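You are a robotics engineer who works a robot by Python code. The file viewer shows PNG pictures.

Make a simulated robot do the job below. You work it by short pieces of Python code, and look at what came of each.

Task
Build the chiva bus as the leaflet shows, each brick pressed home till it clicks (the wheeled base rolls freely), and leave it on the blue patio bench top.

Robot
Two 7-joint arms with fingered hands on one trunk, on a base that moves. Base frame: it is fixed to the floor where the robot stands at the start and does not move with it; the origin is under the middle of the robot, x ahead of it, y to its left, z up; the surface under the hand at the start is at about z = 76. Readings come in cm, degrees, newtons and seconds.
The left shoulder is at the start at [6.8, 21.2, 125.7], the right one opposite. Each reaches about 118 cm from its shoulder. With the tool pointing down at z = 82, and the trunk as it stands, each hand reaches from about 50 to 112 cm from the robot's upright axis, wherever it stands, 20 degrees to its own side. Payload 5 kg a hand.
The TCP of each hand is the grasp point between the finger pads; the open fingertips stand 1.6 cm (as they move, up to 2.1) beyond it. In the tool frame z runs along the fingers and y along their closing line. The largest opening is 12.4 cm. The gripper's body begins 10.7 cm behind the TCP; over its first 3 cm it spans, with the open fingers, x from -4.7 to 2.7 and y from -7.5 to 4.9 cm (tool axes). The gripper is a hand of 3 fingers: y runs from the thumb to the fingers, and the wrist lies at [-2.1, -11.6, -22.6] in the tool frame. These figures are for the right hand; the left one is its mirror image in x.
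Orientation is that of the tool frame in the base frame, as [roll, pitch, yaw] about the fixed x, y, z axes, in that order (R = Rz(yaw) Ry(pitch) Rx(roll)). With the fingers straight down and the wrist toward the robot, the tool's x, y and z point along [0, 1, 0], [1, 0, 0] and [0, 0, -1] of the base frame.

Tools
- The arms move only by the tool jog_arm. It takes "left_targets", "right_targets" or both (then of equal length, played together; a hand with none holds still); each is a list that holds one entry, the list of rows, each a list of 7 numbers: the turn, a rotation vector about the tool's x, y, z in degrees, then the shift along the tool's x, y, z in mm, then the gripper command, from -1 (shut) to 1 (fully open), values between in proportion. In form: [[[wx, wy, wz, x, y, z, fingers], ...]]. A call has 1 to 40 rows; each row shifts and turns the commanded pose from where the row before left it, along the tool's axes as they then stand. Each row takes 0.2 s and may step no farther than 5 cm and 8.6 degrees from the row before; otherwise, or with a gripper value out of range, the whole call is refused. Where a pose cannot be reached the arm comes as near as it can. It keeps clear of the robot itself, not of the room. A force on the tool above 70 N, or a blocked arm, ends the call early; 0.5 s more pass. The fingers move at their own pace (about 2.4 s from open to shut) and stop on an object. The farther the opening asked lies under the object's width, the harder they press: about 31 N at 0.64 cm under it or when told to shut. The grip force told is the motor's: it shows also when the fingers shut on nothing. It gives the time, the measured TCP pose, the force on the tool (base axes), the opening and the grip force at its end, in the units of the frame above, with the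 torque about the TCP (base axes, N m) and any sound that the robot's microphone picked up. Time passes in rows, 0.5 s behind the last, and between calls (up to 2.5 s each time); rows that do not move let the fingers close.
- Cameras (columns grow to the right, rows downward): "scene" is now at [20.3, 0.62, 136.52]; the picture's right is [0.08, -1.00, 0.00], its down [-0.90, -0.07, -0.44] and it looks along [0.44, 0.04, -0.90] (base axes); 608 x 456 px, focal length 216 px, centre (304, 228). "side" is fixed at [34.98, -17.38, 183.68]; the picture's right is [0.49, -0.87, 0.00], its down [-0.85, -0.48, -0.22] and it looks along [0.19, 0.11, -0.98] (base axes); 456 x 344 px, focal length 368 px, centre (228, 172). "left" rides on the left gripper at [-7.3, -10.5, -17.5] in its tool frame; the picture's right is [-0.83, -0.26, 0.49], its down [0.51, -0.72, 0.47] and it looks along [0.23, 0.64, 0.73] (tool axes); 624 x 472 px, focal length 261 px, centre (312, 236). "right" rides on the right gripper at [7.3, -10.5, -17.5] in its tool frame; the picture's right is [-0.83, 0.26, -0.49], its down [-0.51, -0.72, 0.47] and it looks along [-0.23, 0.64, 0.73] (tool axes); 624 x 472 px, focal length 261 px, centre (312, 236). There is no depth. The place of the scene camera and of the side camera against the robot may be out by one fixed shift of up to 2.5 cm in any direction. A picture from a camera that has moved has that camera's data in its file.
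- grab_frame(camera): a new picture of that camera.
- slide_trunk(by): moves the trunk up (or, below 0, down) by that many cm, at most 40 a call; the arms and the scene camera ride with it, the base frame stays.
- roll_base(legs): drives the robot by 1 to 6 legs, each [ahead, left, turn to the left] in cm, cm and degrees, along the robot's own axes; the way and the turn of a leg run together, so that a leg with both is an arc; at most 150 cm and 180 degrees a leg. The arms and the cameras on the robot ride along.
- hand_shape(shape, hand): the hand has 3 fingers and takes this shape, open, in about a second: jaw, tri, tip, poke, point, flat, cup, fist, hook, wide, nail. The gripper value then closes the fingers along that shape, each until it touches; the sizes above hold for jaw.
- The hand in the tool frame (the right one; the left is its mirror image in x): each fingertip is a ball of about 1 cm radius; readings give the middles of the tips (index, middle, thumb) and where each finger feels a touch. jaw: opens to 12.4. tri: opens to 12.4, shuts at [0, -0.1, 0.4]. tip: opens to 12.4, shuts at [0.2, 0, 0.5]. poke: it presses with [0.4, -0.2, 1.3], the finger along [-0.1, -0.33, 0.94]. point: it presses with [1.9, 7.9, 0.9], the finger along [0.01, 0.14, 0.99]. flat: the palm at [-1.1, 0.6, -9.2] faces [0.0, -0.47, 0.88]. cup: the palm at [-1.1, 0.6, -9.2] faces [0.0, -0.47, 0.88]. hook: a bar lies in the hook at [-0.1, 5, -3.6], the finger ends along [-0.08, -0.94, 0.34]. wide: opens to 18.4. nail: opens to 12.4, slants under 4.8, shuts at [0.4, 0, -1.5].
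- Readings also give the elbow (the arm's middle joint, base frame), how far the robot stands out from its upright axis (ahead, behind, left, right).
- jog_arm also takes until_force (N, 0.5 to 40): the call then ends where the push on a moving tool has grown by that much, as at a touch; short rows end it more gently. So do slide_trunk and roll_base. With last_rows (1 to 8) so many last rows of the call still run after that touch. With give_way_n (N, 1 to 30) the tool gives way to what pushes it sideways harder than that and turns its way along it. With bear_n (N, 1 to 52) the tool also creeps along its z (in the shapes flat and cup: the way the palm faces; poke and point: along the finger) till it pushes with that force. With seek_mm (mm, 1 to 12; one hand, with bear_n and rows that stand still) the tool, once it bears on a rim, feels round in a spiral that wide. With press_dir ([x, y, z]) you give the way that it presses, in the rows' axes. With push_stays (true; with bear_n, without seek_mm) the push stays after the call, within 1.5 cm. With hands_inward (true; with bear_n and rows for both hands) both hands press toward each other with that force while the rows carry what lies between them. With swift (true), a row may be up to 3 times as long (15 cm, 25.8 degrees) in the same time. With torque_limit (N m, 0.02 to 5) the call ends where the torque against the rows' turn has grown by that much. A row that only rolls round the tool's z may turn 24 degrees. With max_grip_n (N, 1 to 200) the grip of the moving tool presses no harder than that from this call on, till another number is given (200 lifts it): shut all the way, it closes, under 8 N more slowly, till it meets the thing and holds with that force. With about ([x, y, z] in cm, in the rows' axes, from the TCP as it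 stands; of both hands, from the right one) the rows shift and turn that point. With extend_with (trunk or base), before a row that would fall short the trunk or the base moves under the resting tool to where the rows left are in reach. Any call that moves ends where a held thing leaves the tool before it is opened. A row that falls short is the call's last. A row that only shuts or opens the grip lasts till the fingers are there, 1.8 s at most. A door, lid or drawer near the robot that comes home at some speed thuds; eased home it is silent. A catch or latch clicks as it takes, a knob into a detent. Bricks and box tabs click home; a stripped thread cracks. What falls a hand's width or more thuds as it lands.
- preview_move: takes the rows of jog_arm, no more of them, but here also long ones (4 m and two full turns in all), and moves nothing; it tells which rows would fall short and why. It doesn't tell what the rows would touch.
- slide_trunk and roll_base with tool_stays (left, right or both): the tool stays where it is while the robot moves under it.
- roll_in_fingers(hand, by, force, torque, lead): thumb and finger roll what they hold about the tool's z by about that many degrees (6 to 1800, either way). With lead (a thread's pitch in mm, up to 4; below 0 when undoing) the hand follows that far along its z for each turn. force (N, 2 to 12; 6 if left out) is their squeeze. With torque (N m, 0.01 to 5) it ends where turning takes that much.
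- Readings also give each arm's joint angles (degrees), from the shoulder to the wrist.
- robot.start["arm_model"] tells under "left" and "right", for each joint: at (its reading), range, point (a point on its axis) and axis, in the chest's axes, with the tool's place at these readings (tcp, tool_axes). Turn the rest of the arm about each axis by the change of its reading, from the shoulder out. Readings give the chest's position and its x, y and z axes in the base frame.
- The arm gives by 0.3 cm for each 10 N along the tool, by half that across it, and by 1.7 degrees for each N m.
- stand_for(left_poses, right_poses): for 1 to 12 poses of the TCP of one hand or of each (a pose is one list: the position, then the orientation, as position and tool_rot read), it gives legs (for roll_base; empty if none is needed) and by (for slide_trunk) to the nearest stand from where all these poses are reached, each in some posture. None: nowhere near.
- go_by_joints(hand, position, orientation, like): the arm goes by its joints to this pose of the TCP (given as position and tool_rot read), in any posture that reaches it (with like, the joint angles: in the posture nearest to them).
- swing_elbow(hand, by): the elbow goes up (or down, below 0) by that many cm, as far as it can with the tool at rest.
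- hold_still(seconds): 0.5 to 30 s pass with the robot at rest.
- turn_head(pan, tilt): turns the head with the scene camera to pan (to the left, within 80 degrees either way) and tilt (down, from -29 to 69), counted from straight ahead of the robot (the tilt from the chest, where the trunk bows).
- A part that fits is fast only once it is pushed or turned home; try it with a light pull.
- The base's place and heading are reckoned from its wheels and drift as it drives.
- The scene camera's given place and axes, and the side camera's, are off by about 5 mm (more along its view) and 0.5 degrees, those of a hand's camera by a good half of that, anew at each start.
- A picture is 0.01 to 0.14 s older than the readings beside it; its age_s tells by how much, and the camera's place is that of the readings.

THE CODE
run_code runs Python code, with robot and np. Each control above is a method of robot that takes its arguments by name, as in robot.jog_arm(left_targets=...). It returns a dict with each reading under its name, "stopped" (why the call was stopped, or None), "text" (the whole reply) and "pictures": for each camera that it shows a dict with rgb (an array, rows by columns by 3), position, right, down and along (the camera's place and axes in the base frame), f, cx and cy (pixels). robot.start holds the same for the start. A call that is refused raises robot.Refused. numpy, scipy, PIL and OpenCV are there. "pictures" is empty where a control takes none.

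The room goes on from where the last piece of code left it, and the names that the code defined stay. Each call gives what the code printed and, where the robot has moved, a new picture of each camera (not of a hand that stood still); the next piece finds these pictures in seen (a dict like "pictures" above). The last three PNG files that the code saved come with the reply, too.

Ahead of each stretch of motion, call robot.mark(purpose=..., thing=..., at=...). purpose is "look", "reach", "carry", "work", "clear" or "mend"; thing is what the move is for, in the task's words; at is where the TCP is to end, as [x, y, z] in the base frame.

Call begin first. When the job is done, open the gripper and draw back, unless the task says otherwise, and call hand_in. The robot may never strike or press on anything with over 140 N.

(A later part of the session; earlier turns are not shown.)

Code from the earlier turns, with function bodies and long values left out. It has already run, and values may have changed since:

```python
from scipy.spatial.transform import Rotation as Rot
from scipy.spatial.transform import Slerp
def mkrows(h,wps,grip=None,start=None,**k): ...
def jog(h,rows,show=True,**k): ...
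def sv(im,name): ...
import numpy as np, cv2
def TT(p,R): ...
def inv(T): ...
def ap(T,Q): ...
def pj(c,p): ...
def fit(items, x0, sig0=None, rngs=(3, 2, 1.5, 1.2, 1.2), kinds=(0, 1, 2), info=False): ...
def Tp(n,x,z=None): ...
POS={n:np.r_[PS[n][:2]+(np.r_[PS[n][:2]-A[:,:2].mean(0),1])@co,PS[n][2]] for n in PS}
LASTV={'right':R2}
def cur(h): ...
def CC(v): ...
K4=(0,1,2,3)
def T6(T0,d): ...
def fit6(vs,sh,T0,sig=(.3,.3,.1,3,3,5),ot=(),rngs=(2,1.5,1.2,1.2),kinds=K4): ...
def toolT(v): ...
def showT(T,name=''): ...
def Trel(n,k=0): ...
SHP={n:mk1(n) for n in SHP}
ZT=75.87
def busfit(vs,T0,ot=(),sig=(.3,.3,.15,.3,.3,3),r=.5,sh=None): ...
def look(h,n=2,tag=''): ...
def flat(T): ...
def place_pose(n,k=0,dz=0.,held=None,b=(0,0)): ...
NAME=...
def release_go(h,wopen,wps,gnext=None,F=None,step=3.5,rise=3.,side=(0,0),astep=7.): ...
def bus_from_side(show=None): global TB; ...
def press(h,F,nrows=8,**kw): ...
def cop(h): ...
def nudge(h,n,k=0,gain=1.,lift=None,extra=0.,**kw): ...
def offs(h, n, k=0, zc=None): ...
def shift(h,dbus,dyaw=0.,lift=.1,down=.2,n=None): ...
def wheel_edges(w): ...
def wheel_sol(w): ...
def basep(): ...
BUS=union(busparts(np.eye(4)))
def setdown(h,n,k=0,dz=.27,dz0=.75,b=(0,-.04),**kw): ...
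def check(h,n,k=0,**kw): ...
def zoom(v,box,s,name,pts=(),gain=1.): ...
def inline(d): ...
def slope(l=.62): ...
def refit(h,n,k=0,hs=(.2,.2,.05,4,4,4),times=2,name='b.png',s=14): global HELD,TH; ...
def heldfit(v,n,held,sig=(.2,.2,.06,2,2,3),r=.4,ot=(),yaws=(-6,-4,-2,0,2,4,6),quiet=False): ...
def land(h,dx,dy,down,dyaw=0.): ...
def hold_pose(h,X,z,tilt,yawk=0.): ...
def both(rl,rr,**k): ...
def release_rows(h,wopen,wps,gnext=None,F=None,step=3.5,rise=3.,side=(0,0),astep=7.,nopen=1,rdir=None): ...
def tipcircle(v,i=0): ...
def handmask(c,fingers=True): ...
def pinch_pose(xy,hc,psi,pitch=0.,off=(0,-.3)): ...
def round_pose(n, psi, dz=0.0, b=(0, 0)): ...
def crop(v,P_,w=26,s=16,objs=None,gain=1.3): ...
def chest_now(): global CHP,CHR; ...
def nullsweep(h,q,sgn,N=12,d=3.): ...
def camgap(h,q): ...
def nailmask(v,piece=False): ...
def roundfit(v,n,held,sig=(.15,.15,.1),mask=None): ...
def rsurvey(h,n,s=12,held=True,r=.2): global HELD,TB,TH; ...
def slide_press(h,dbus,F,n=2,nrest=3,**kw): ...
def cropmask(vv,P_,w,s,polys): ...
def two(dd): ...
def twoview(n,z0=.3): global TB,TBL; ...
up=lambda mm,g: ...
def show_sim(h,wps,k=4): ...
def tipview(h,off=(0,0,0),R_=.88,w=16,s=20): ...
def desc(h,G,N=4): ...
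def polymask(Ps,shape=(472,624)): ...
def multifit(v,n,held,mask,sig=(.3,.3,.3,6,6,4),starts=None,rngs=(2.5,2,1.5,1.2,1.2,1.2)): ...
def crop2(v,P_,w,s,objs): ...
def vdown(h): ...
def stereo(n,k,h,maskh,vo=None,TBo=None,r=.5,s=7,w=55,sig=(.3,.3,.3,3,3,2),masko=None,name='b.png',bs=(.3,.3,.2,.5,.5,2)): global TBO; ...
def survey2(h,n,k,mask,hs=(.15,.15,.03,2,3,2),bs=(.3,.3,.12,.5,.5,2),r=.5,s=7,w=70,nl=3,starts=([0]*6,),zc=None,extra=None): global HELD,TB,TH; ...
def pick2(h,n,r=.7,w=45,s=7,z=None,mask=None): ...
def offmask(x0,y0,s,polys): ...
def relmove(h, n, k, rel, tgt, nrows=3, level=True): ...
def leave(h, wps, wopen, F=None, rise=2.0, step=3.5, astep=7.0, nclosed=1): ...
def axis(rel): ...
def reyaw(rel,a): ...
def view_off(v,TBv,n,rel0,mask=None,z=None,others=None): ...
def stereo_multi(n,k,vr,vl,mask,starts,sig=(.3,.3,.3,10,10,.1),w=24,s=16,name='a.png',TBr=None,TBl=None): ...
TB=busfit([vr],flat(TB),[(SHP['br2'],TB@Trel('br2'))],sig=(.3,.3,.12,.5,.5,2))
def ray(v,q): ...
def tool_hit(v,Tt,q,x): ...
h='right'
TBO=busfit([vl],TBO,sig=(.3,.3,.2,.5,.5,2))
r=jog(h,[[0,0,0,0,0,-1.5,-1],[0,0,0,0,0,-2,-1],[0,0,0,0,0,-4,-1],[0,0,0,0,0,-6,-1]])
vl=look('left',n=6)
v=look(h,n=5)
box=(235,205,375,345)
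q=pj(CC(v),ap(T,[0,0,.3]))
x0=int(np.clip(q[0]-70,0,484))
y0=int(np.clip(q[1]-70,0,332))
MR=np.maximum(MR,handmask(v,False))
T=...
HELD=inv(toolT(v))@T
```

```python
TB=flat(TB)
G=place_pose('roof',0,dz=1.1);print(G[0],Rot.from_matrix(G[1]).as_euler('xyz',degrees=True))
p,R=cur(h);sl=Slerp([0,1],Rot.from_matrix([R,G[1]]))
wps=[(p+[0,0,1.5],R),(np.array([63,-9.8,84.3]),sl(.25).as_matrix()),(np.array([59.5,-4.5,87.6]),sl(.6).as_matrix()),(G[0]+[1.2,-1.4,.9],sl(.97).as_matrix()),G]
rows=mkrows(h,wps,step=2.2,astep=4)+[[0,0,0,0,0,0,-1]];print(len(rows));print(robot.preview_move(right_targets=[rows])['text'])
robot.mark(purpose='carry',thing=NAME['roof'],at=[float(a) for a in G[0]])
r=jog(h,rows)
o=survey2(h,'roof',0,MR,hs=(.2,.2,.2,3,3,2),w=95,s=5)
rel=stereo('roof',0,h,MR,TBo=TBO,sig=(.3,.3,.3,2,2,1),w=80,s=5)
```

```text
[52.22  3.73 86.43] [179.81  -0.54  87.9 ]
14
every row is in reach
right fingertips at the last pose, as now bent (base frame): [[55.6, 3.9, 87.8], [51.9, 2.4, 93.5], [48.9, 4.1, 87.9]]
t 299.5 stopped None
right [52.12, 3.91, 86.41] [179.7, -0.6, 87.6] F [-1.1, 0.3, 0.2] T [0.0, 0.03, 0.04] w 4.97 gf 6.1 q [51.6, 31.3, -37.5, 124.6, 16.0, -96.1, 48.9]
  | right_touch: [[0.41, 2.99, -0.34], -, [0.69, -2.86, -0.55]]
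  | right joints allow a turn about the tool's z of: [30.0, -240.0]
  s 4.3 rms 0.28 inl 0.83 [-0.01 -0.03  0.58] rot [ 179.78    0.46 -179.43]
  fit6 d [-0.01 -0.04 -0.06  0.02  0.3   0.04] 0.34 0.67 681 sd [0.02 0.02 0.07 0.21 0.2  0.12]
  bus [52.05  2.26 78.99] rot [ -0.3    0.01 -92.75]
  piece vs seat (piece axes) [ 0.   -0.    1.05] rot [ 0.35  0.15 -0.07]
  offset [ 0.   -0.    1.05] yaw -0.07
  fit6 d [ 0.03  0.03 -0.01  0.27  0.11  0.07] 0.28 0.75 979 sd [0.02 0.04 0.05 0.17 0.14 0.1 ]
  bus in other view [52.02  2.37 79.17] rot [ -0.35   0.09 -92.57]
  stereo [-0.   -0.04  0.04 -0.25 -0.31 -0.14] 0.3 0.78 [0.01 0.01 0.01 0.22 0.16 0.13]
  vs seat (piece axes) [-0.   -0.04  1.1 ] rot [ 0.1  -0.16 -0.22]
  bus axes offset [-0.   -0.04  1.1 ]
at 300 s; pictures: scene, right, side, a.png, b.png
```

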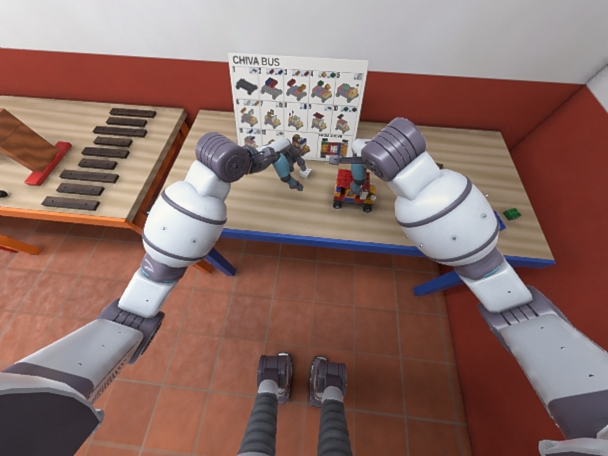

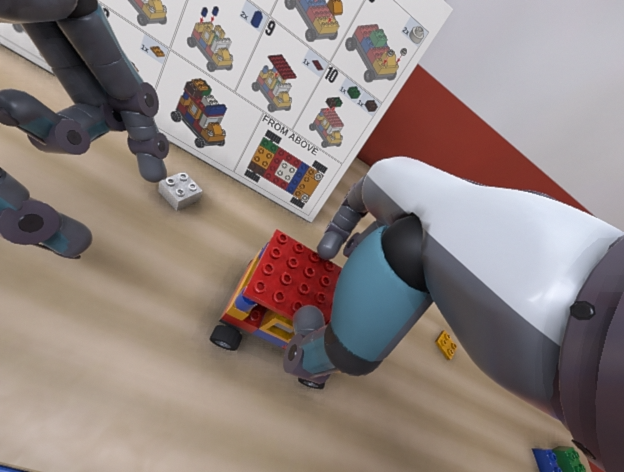

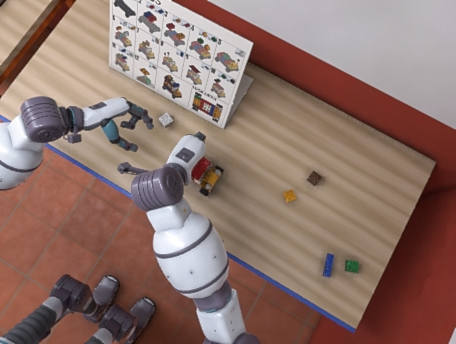

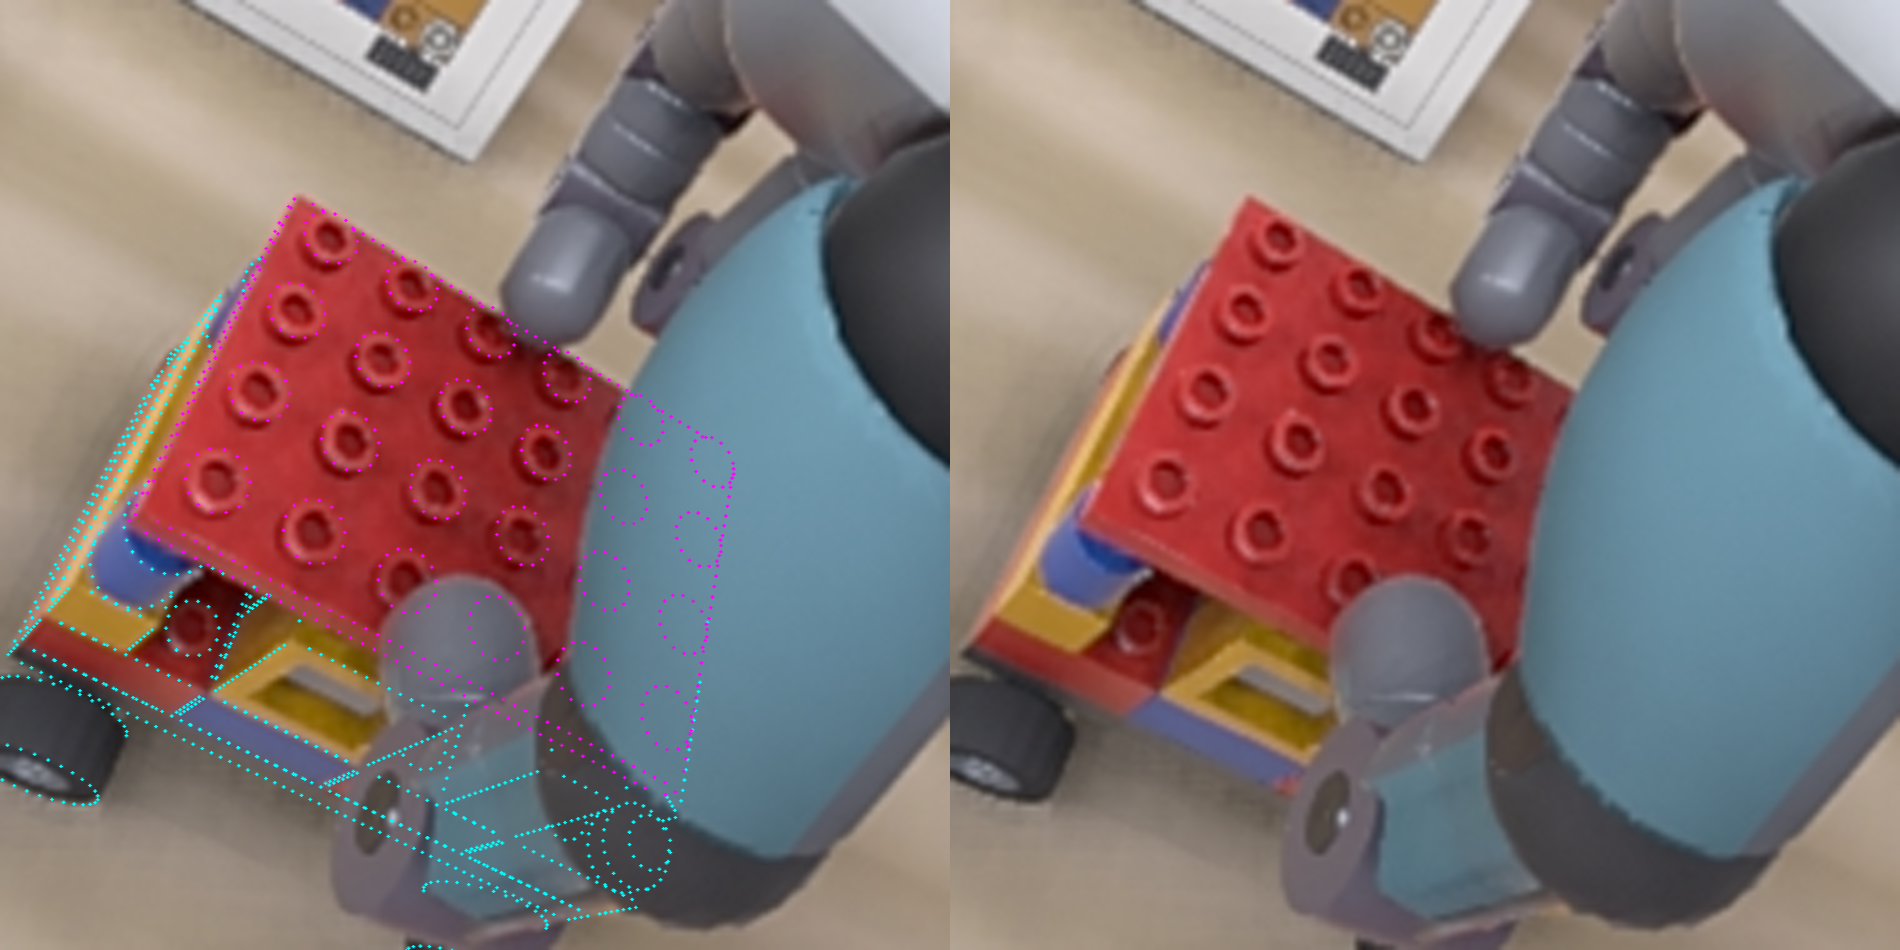

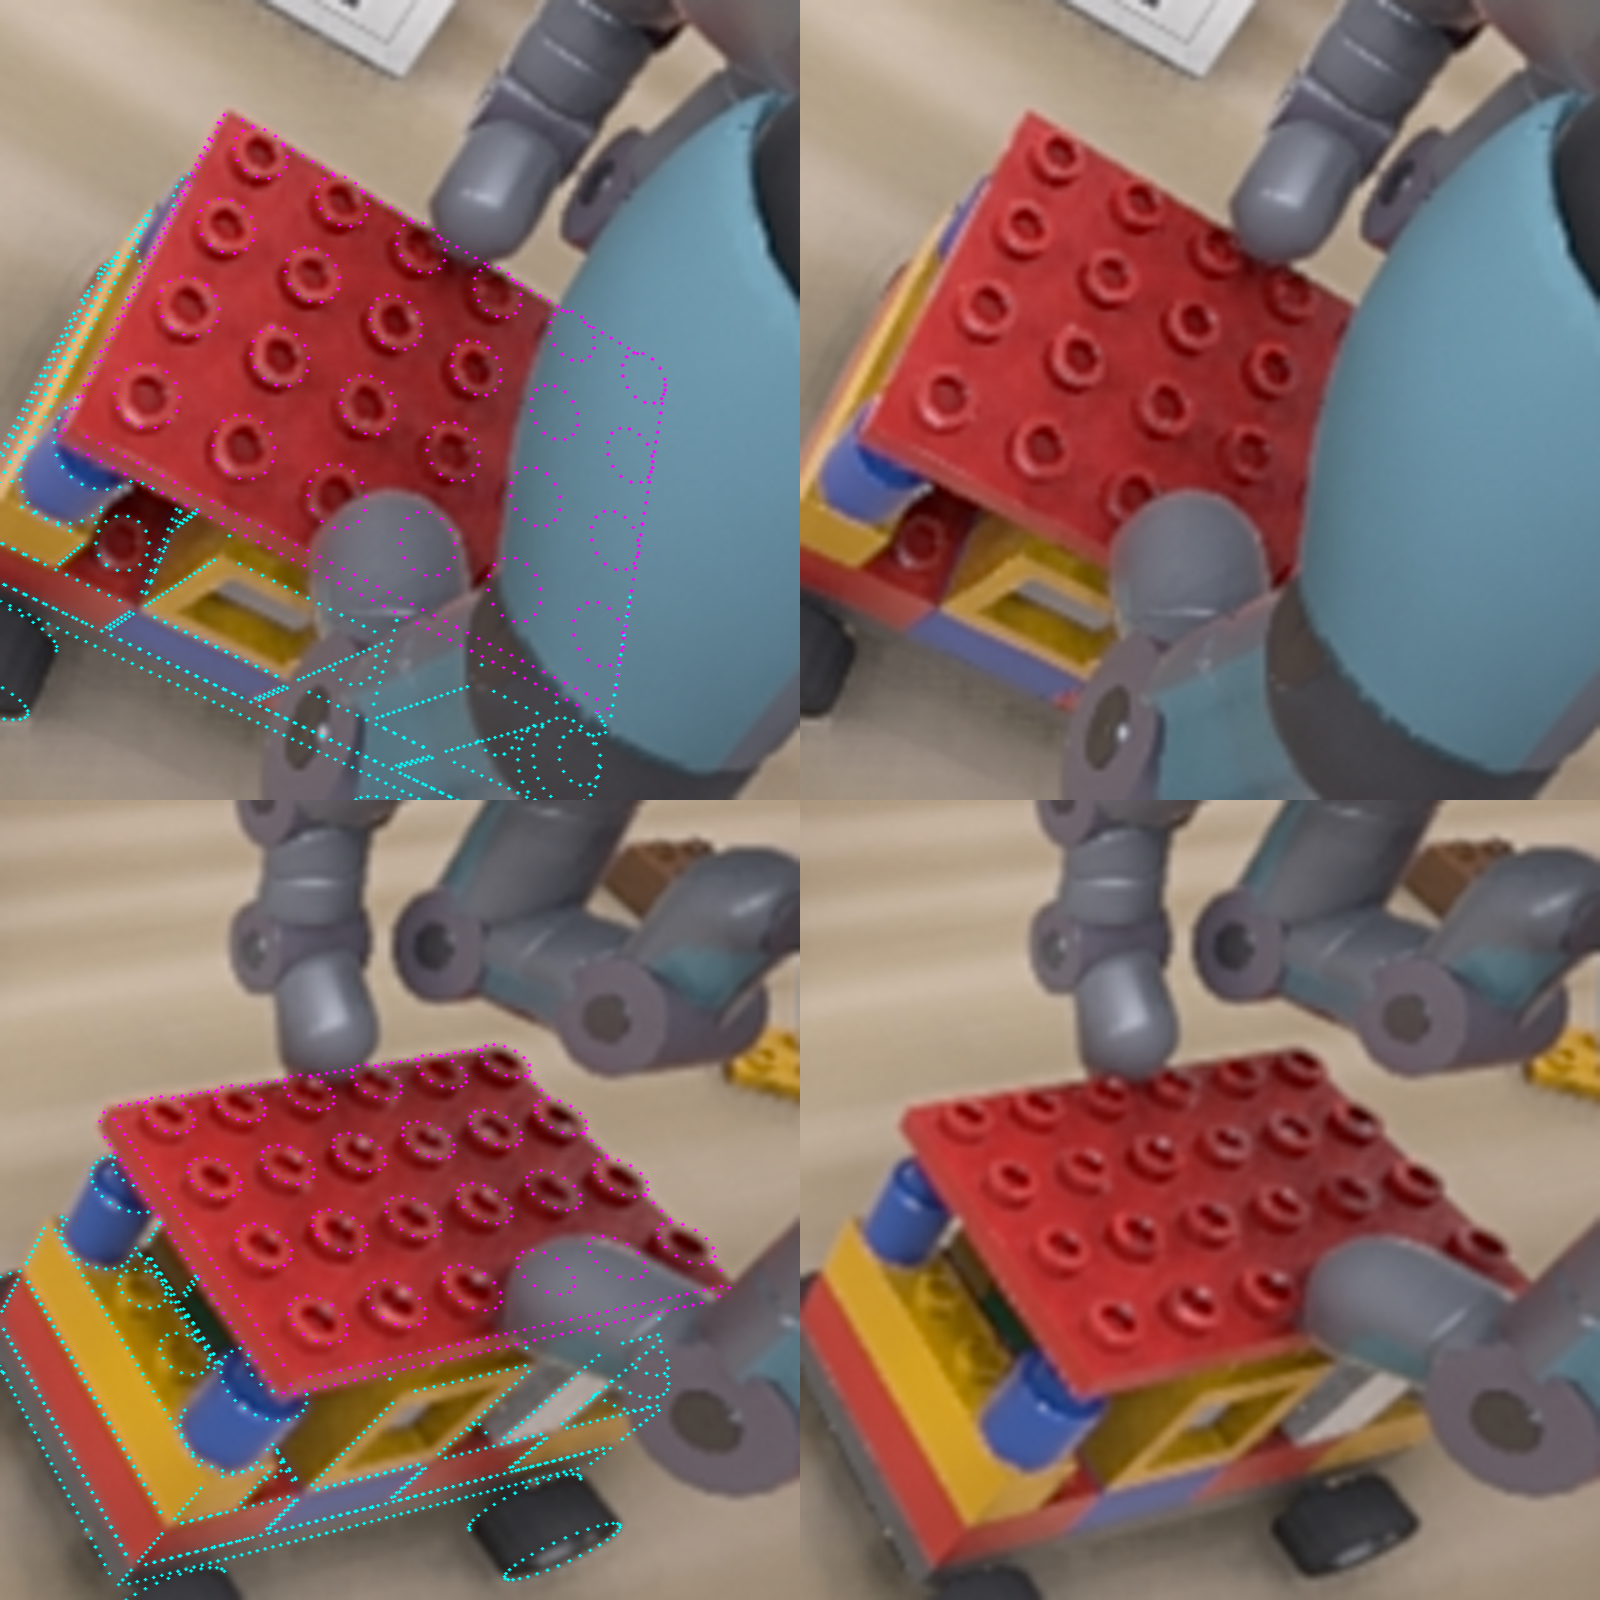

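```python
rows=relmove(h,'roof',0,rel,[0,-.01,.58]);print(np.round(rows,2))
robot.mark(purpose='carry',thing=NAME['roof'],at=[52.2,3.8,85.9])
r=jog(h,rows)
o=survey2(h,'roof',0,MR,hs=(.2,.2,.2,3,3,2),w=95,s=5)
rel=stereo('roof',0,h,MR,TBo=TBO,sig=(.3,.3,.3,2,2,1),w=80,s=5)
```

```text
[[ 0.06  0.09 -0.13 -0.04  0.17  1.55 -1.  ]
 [ 0.04  0.06 -0.09 -0.04  0.11  2.07 -1.  ]
 [ 0.    0.    0.   -0.02 -0.    1.55 -1.  ]]
t 300.5 stopped None
right [52.27, 3.73, 86.03] [179.9, -0.5, 88.2] F [-0.4, -0.1, -0.5] T [0.01, 0.01, -0.02] w 4.97 gf 5.9 q [51.4, 31.4, -37.6, 124.1, 16.1, -95.2, 48.4]
  | right_touch: [[0.33, 2.93, -0.28], -, [0.68, -2.73, -0.55]]
  | right joints allow a turn about the tool's z of: [30.0, -240.0]
  s 4.2 rms 0.28 inl 0.82 [-0.01 -0.01  0.61] rot [ 179.86    0.51 -179.44]
  fit6 d [ 0.02 -0.02 -0.07 -0.26  0.42 -0.19] 0.34 0.57 684 sd [0.02 0.02 0.07 0.21 0.2  0.12]
  bus [51.97  2.06 78.91] rot [ -0.41  -0.28 -92.95]
  piece vs seat (piece axes) [-0.04  0.14  0.72] rot [0.44 0.29 0.68]
  offset [-0.04  0.14  0.72] yaw 0.68
  fit6 d [ 0.01  0.03 -0.    0.12  0.08 -0.  ] 0.28 0.74 962 sd [0.02 0.04 0.06 0.17 0.15 0.1 ]
  bus in other view [52.01  2.38 79.17] rot [ -0.43   0.21 -92.58]
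  stereo [ 0.03  0.02 -0.1  -0.17 -0.46 -0.31] 0.32 0.72 [0.01 0.01 0.01 0.25 0.17 0.13]
  vs seat (piece axes) [-0.    0.17  0.62] rot [ 0.27 -0.17  0.37]
  bus axes offset [-0.    0.17  0.62]
at 301 s; pictures: scene, right, side, a.png, b.png
```

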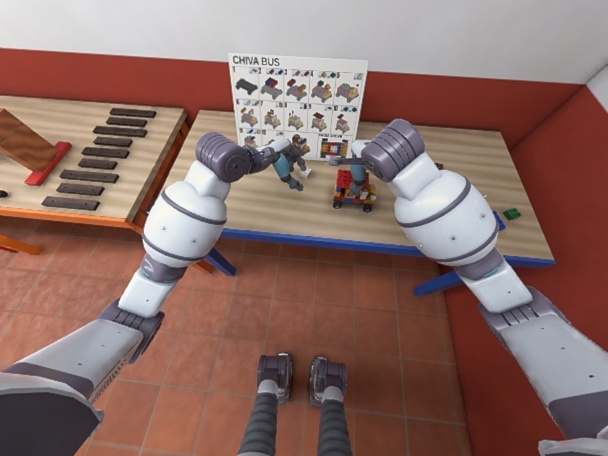

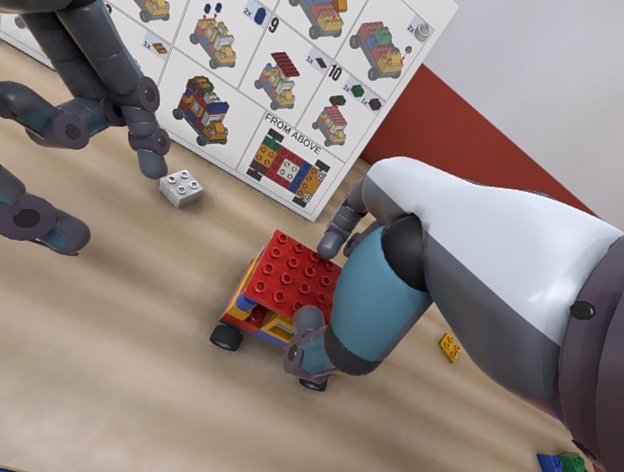

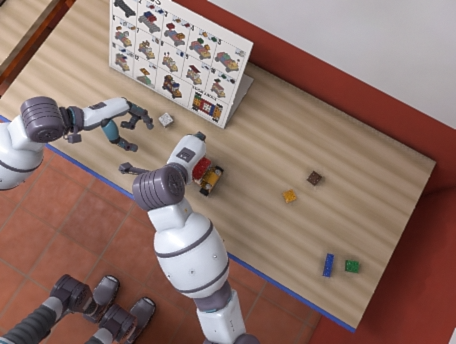

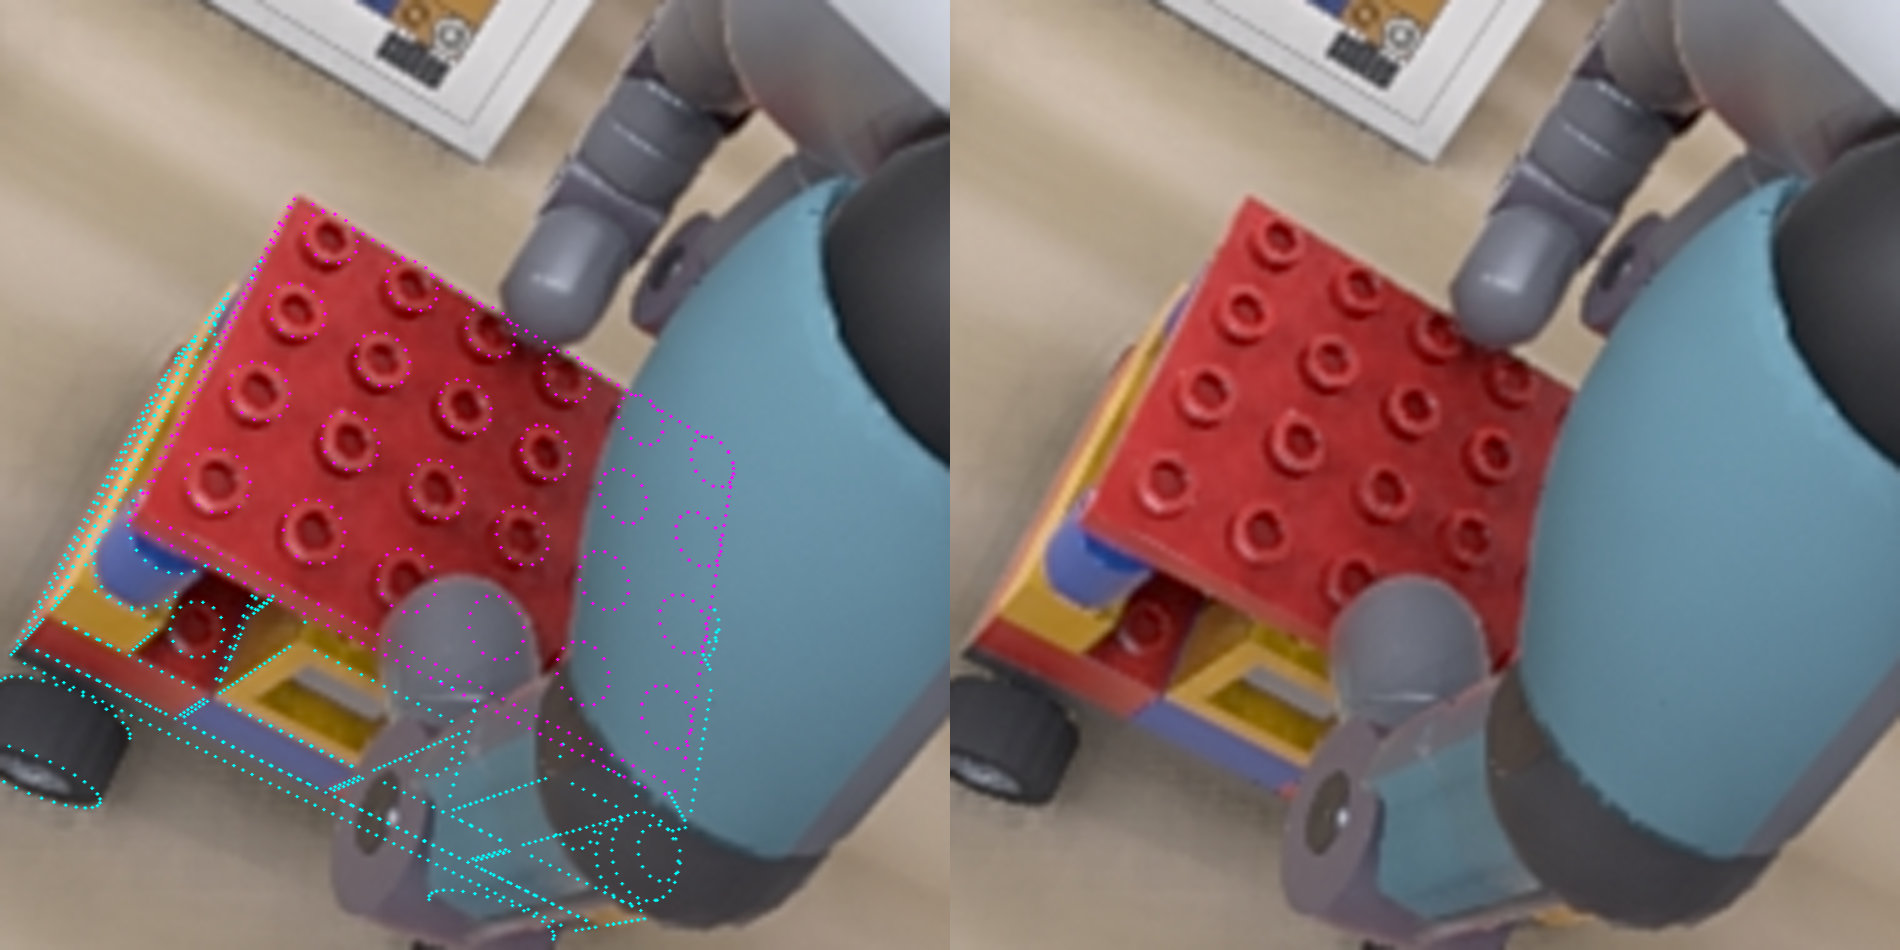

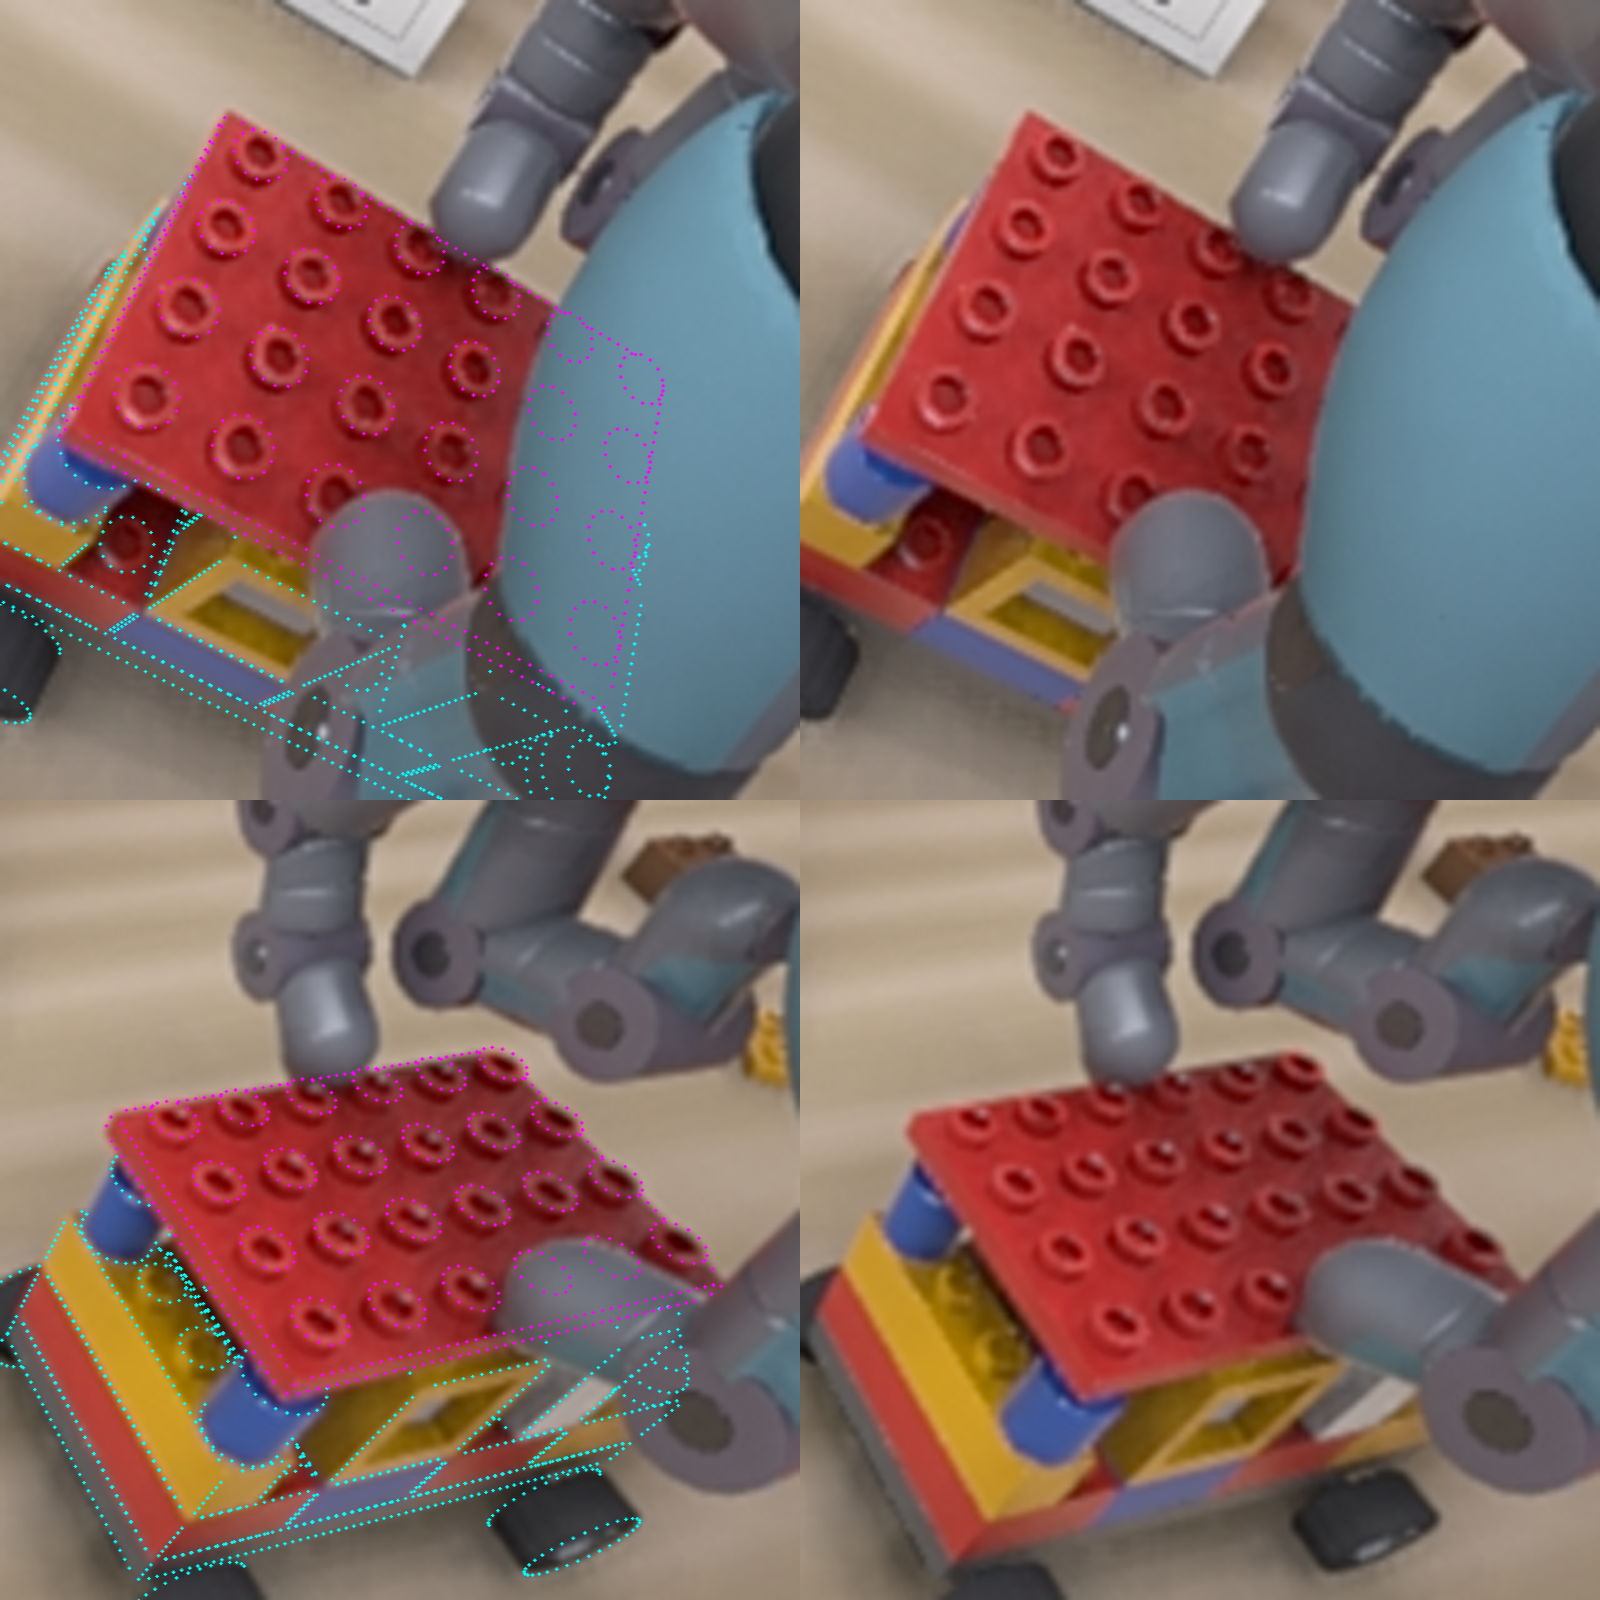

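```python
def jointfit(n,k,vr,vl,mask,rel,TBr,TBl,sigb=(.3,.3,.1,.4,.4,1),sig=(.3,.3,.3,2,2,1),maskl=None,hr='right'):
    # refit the bus in each view, with the piece as occluder, then the piece from both views
    m=vr['mask'];vr['mask']=cv2.dilate(np.maximum(m,mask),np.ones((3,3),np.uint8))
    if maskl is not None: vl['mask']=np.maximum(vl['mask'],maskl)
    Tr=fit6([vr],BUS,TBr,sigb,ot=[(SHP[n],TBr@Trel(n,k)@rel)],rngs=(2,1.5,1.2,1.2,1.,1.));Tl=fit6([vl],BUS,TBl,sigb,ot=[(SHP[n],TBl@Trel(n,k)@rel)],rngs=(1.5,1.2,1.2,1.,1.))
    showT(Tr,'busR');showT(Tl,'busL');vr['mask']=mask;c,co=CC(vr),CC(vl)
    for nm,cs in (('R',[(c,Tr)]),('L',[(co,Tl)]),('both',[(c,Tr),(co,Tl)])):
        f=lambda d:[(cc,SHP[n],Tb@Trel(n,k)@T6(rel,d),[(BUS,Tb)]) for cc,Tb in cs]
        d,st=fit(f,np.zeros(6),sig,rngs=(2,1.5,1.5,1.2,1.2,1.2),kinds=K4);showT(T6(rel,d),nm+' rms %.2f inl %.2f'%(st['rms'],st['inl']))
    vr['mask']=m
    return T6(rel,d),Tr,Tl
vr=look('right',n=8);vl=look('left',n=8)
q=pj(CC(vl),ap(TBO@Trel('roof')@rel,[0,0,.26]));x0=int(np.clip(q[0]-80,0,464));y0=int(np.clip(q[1]-80,0,312))
ML=offmask(x0,y0,5,[[(495,520),(500,470),(540,432),(600,428),(680,465),(720,480),(800,380),(800,720),(700,710),(630,660),(615,590),(560,570),(515,555)],[(270,230),(380,230),(380,280),(335,292),(285,280)]])
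T0=flat(TB);T0[2,3]=79.02;T1=flat(TBO);T1[2,3]=79.22
rel2,Tr,Tl=jointfit('roof',0,vr,vl,MR,rel,T0,T1,maskl=ML)
print(vr['read'][0],vr['camtool'][0])
sv(np.vstack([crop2(vr,ap(Tr,[-4,-3,3]),w=45,s=9,objs=[(BUS,Tr),(SHP['roof'],Tr@Trel('roof')@rel2)]),crop2(vl,ap(Tl,[-4,-3,4]),w=45,s=9,objs=[(BUS,Tl),(SHP['roof'],Tl@Trel('roof')@rel2)])]),'a.png')
```

```text
fit6 d [-0.02  0.03 -0.03 -0.02  0.29  0.08] 0.31 0.59 689 sd [0.02 0.02 0.07 0.21 0.2  0.12]
  fit6 d [-0.    0.01 -0.02  0.12  0.25 -0.02] 0.25 0.78 877 sd [0.02 0.04 0.06 0.18 0.16 0.1 ]
  busR [51.95  2.1  78.99] rot [ -0.29  -0.04 -92.86]
  busL [52.01  2.39 79.2 ] rot [ -0.26   0.11 -92.59]
  R rms 0.28 inl 0.81 [-0.03  0.19  0.62] rot [ 0.36 -0.07  0.53]
  L rms 0.29 inl 0.83 [-0.07  0.12  0.66] rot [-0.15 -0.14  0.38]
  both rms 0.30 inl 0.81 [-0.03  0.16  0.63] rot [ 0.08 -0.03  0.42]
[52.27  3.73 86.03] [52.23  3.73 85.94]
at 301 s; pictures: a.png
```

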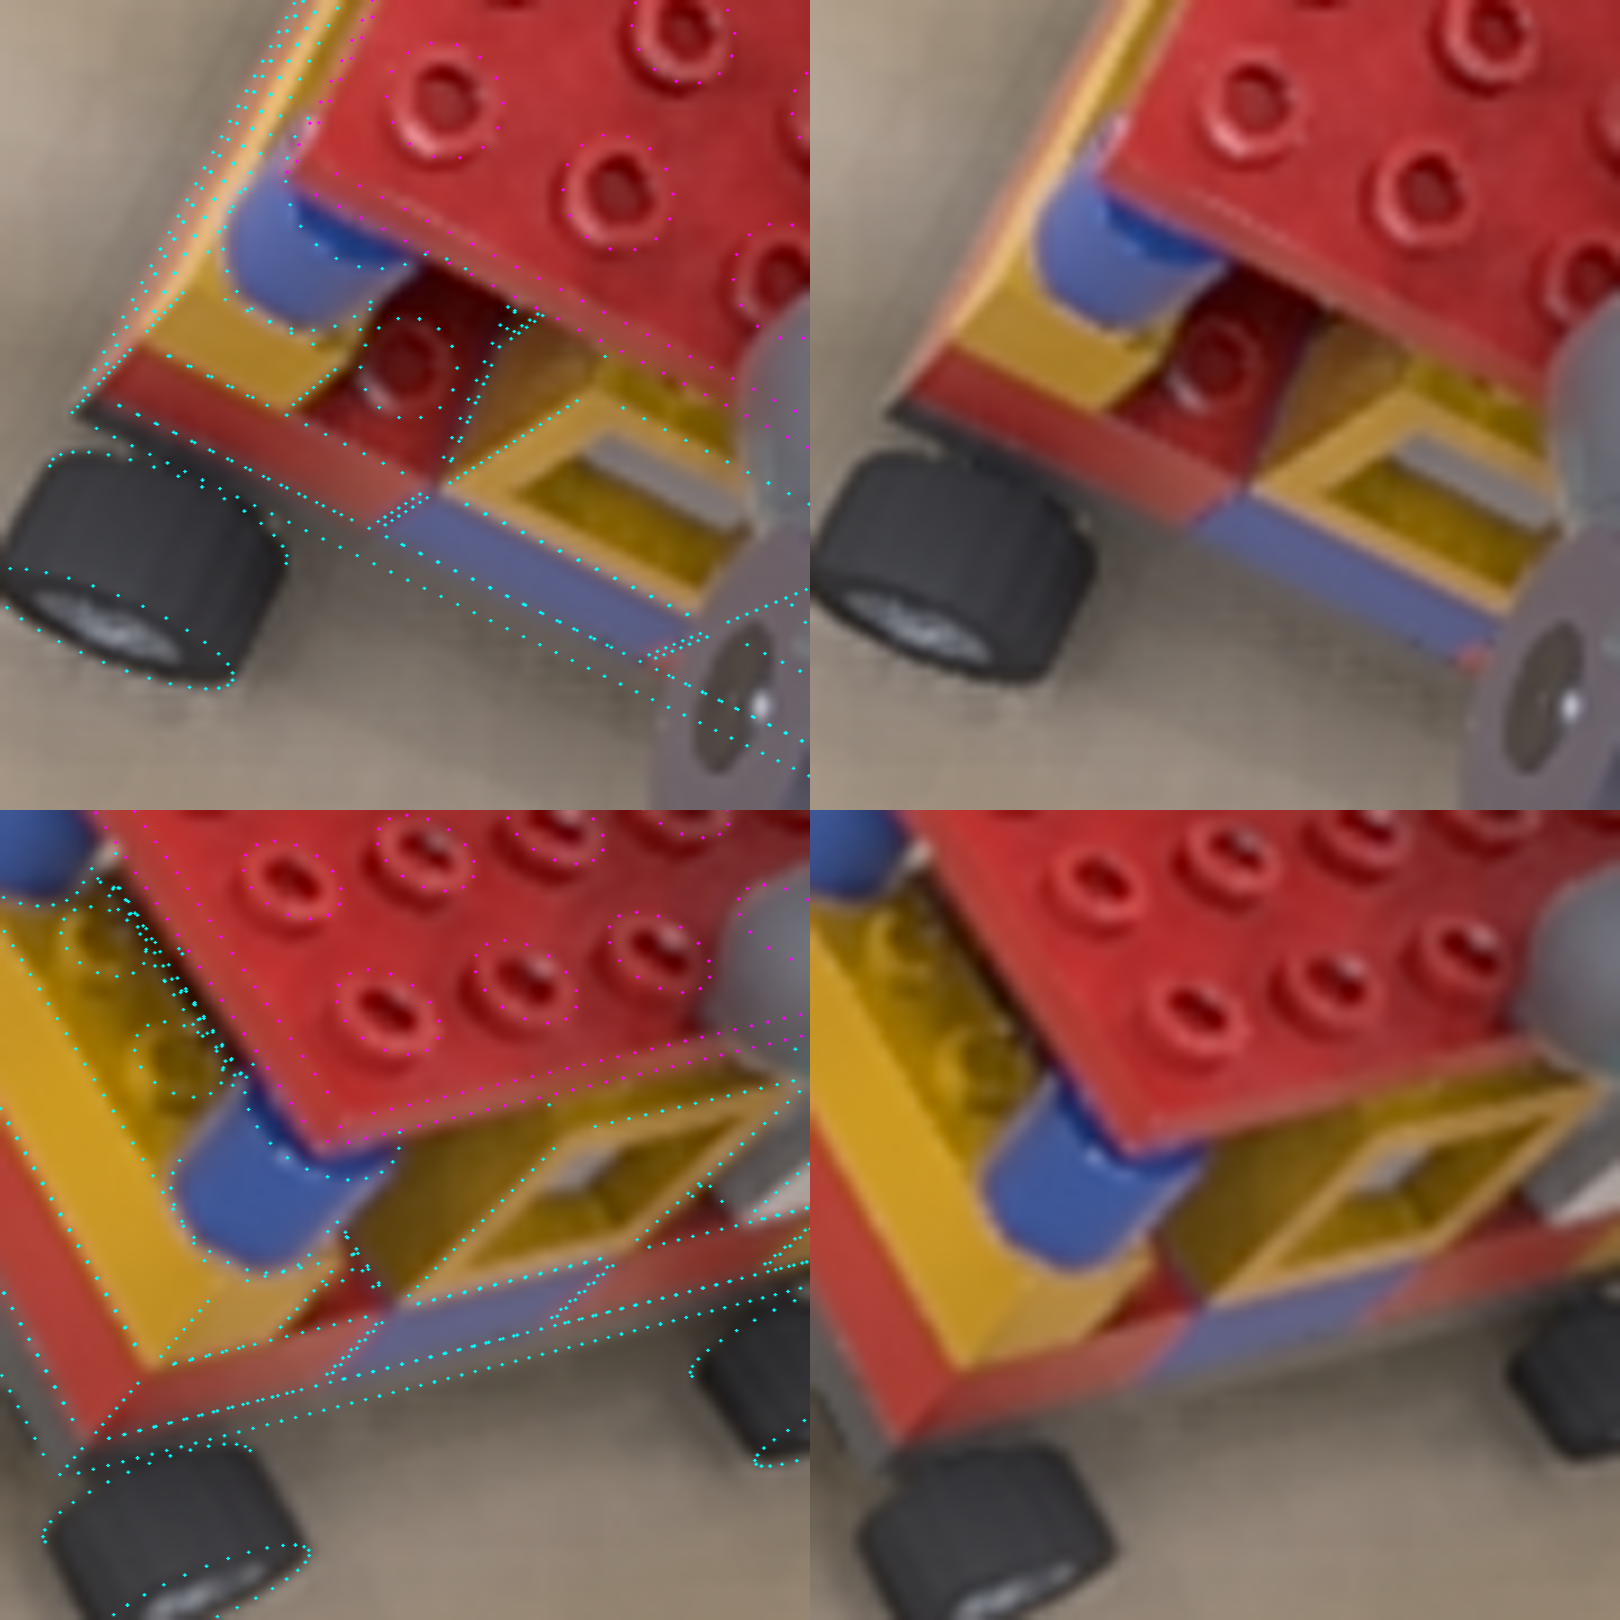

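```python
TB=Tr;TBO=Tl
robot.mark(purpose='carry',thing=NAME['roof'],at=[52.12,3.71,85.65])
r=land(h,.03,-.15,.33,dyaw=-.4)
vr=look('right',n=6);vl=look('left',n=6)
T0=flat(TB);T0[2,3]=79.02;T1=flat(TBO);T1[2,3]=79.22
T0=busfit([dict(vr,mask=cv2.dilate(np.maximum(vr['mask'],MR),np.ones((3,3),np.uint8)))],T0,[(SHP['roof'],T0@Trel('roof')@TT([0,0,.35],np.eye(3)))],sig=(.3,.3,.08,.3,.3,1))
rel2,Tr,Tl=jointfit('roof',0,vr,vl,MR,TT([0,0,.35],np.eye(3)),T0,T1,maskl=ML)
showT(inv(toolT(vr))@Tr@Trel('roof')@rel2,'held')
sv(np.vstack([crop2(vr,ap(Tr,[-4,-3,3]),w=45,s=9,objs=[(BUS,Tr),(SHP['roof'],Tr@Trel('roof')@rel2)]),crop2(vl,ap(Tl,[-4,-3,4]),w=45,s=9,objs=[(BUS,Tl),(SHP['roof'],Tl@Trel('roof')@rel2)])]),'a.png')
```

```text
t 301.4 stopped None
right [52.17, 3.78, 85.79] [179.8, -0.5, 87.8] F [-0.4, -0.4, 1.3] T [0.01, -0.01, 0.0] w 4.97 gf 6.9 q [51.1, 31.3, -37.7, 124.2, 15.6, -95.3, 48.8]
  | right_touch: [[0.41, 2.84, -0.33], -, [0.58, -2.66, -0.51]]
  | right joints allow a turn about the tool's z of: [30.0, -240.0]
  fit6 d [-0.02  0.03 -0.    0.04  0.16  0.06] 0.32 0.66 635 sd [0.02 0.02 0.06 0.18 0.18 0.12]
  fit6 d [-0.    0.01 -0.    0.09  0.12  0.07] 0.29 0.68 630 sd [0.02 0.02 0.07 0.21 0.21 0.13]
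  fit6 d [-0.02  0.01 -0.02 -0.02  0.13 -0.07] 0.27 0.76 870 sd [0.02 0.04 0.06 0.19 0.16 0.11]
  busR [51.99  2.19 79.02] rot [ -0.28   0.12 -92.73]
  busL [51.99  2.4  79.2 ] rot [ -0.12  -0.03 -92.67]
  R rms 0.28 inl 0.84 [0.01 0.04 0.39] rot [0.42 0.06 0.19]
  L rms 0.28 inl 0.84 [0.03 0.02 0.42] rot [-0.23 -0.27 -0.02]
  both rms 0.29 inl 0.85 [0.01 0.01 0.43] rot [-0.1  -0.21  0.01]
  held [-0.01 -0.03  0.56] rot [ 179.34    0.67 -179.45]
at 301 s; pictures: scene, side, a.png
```

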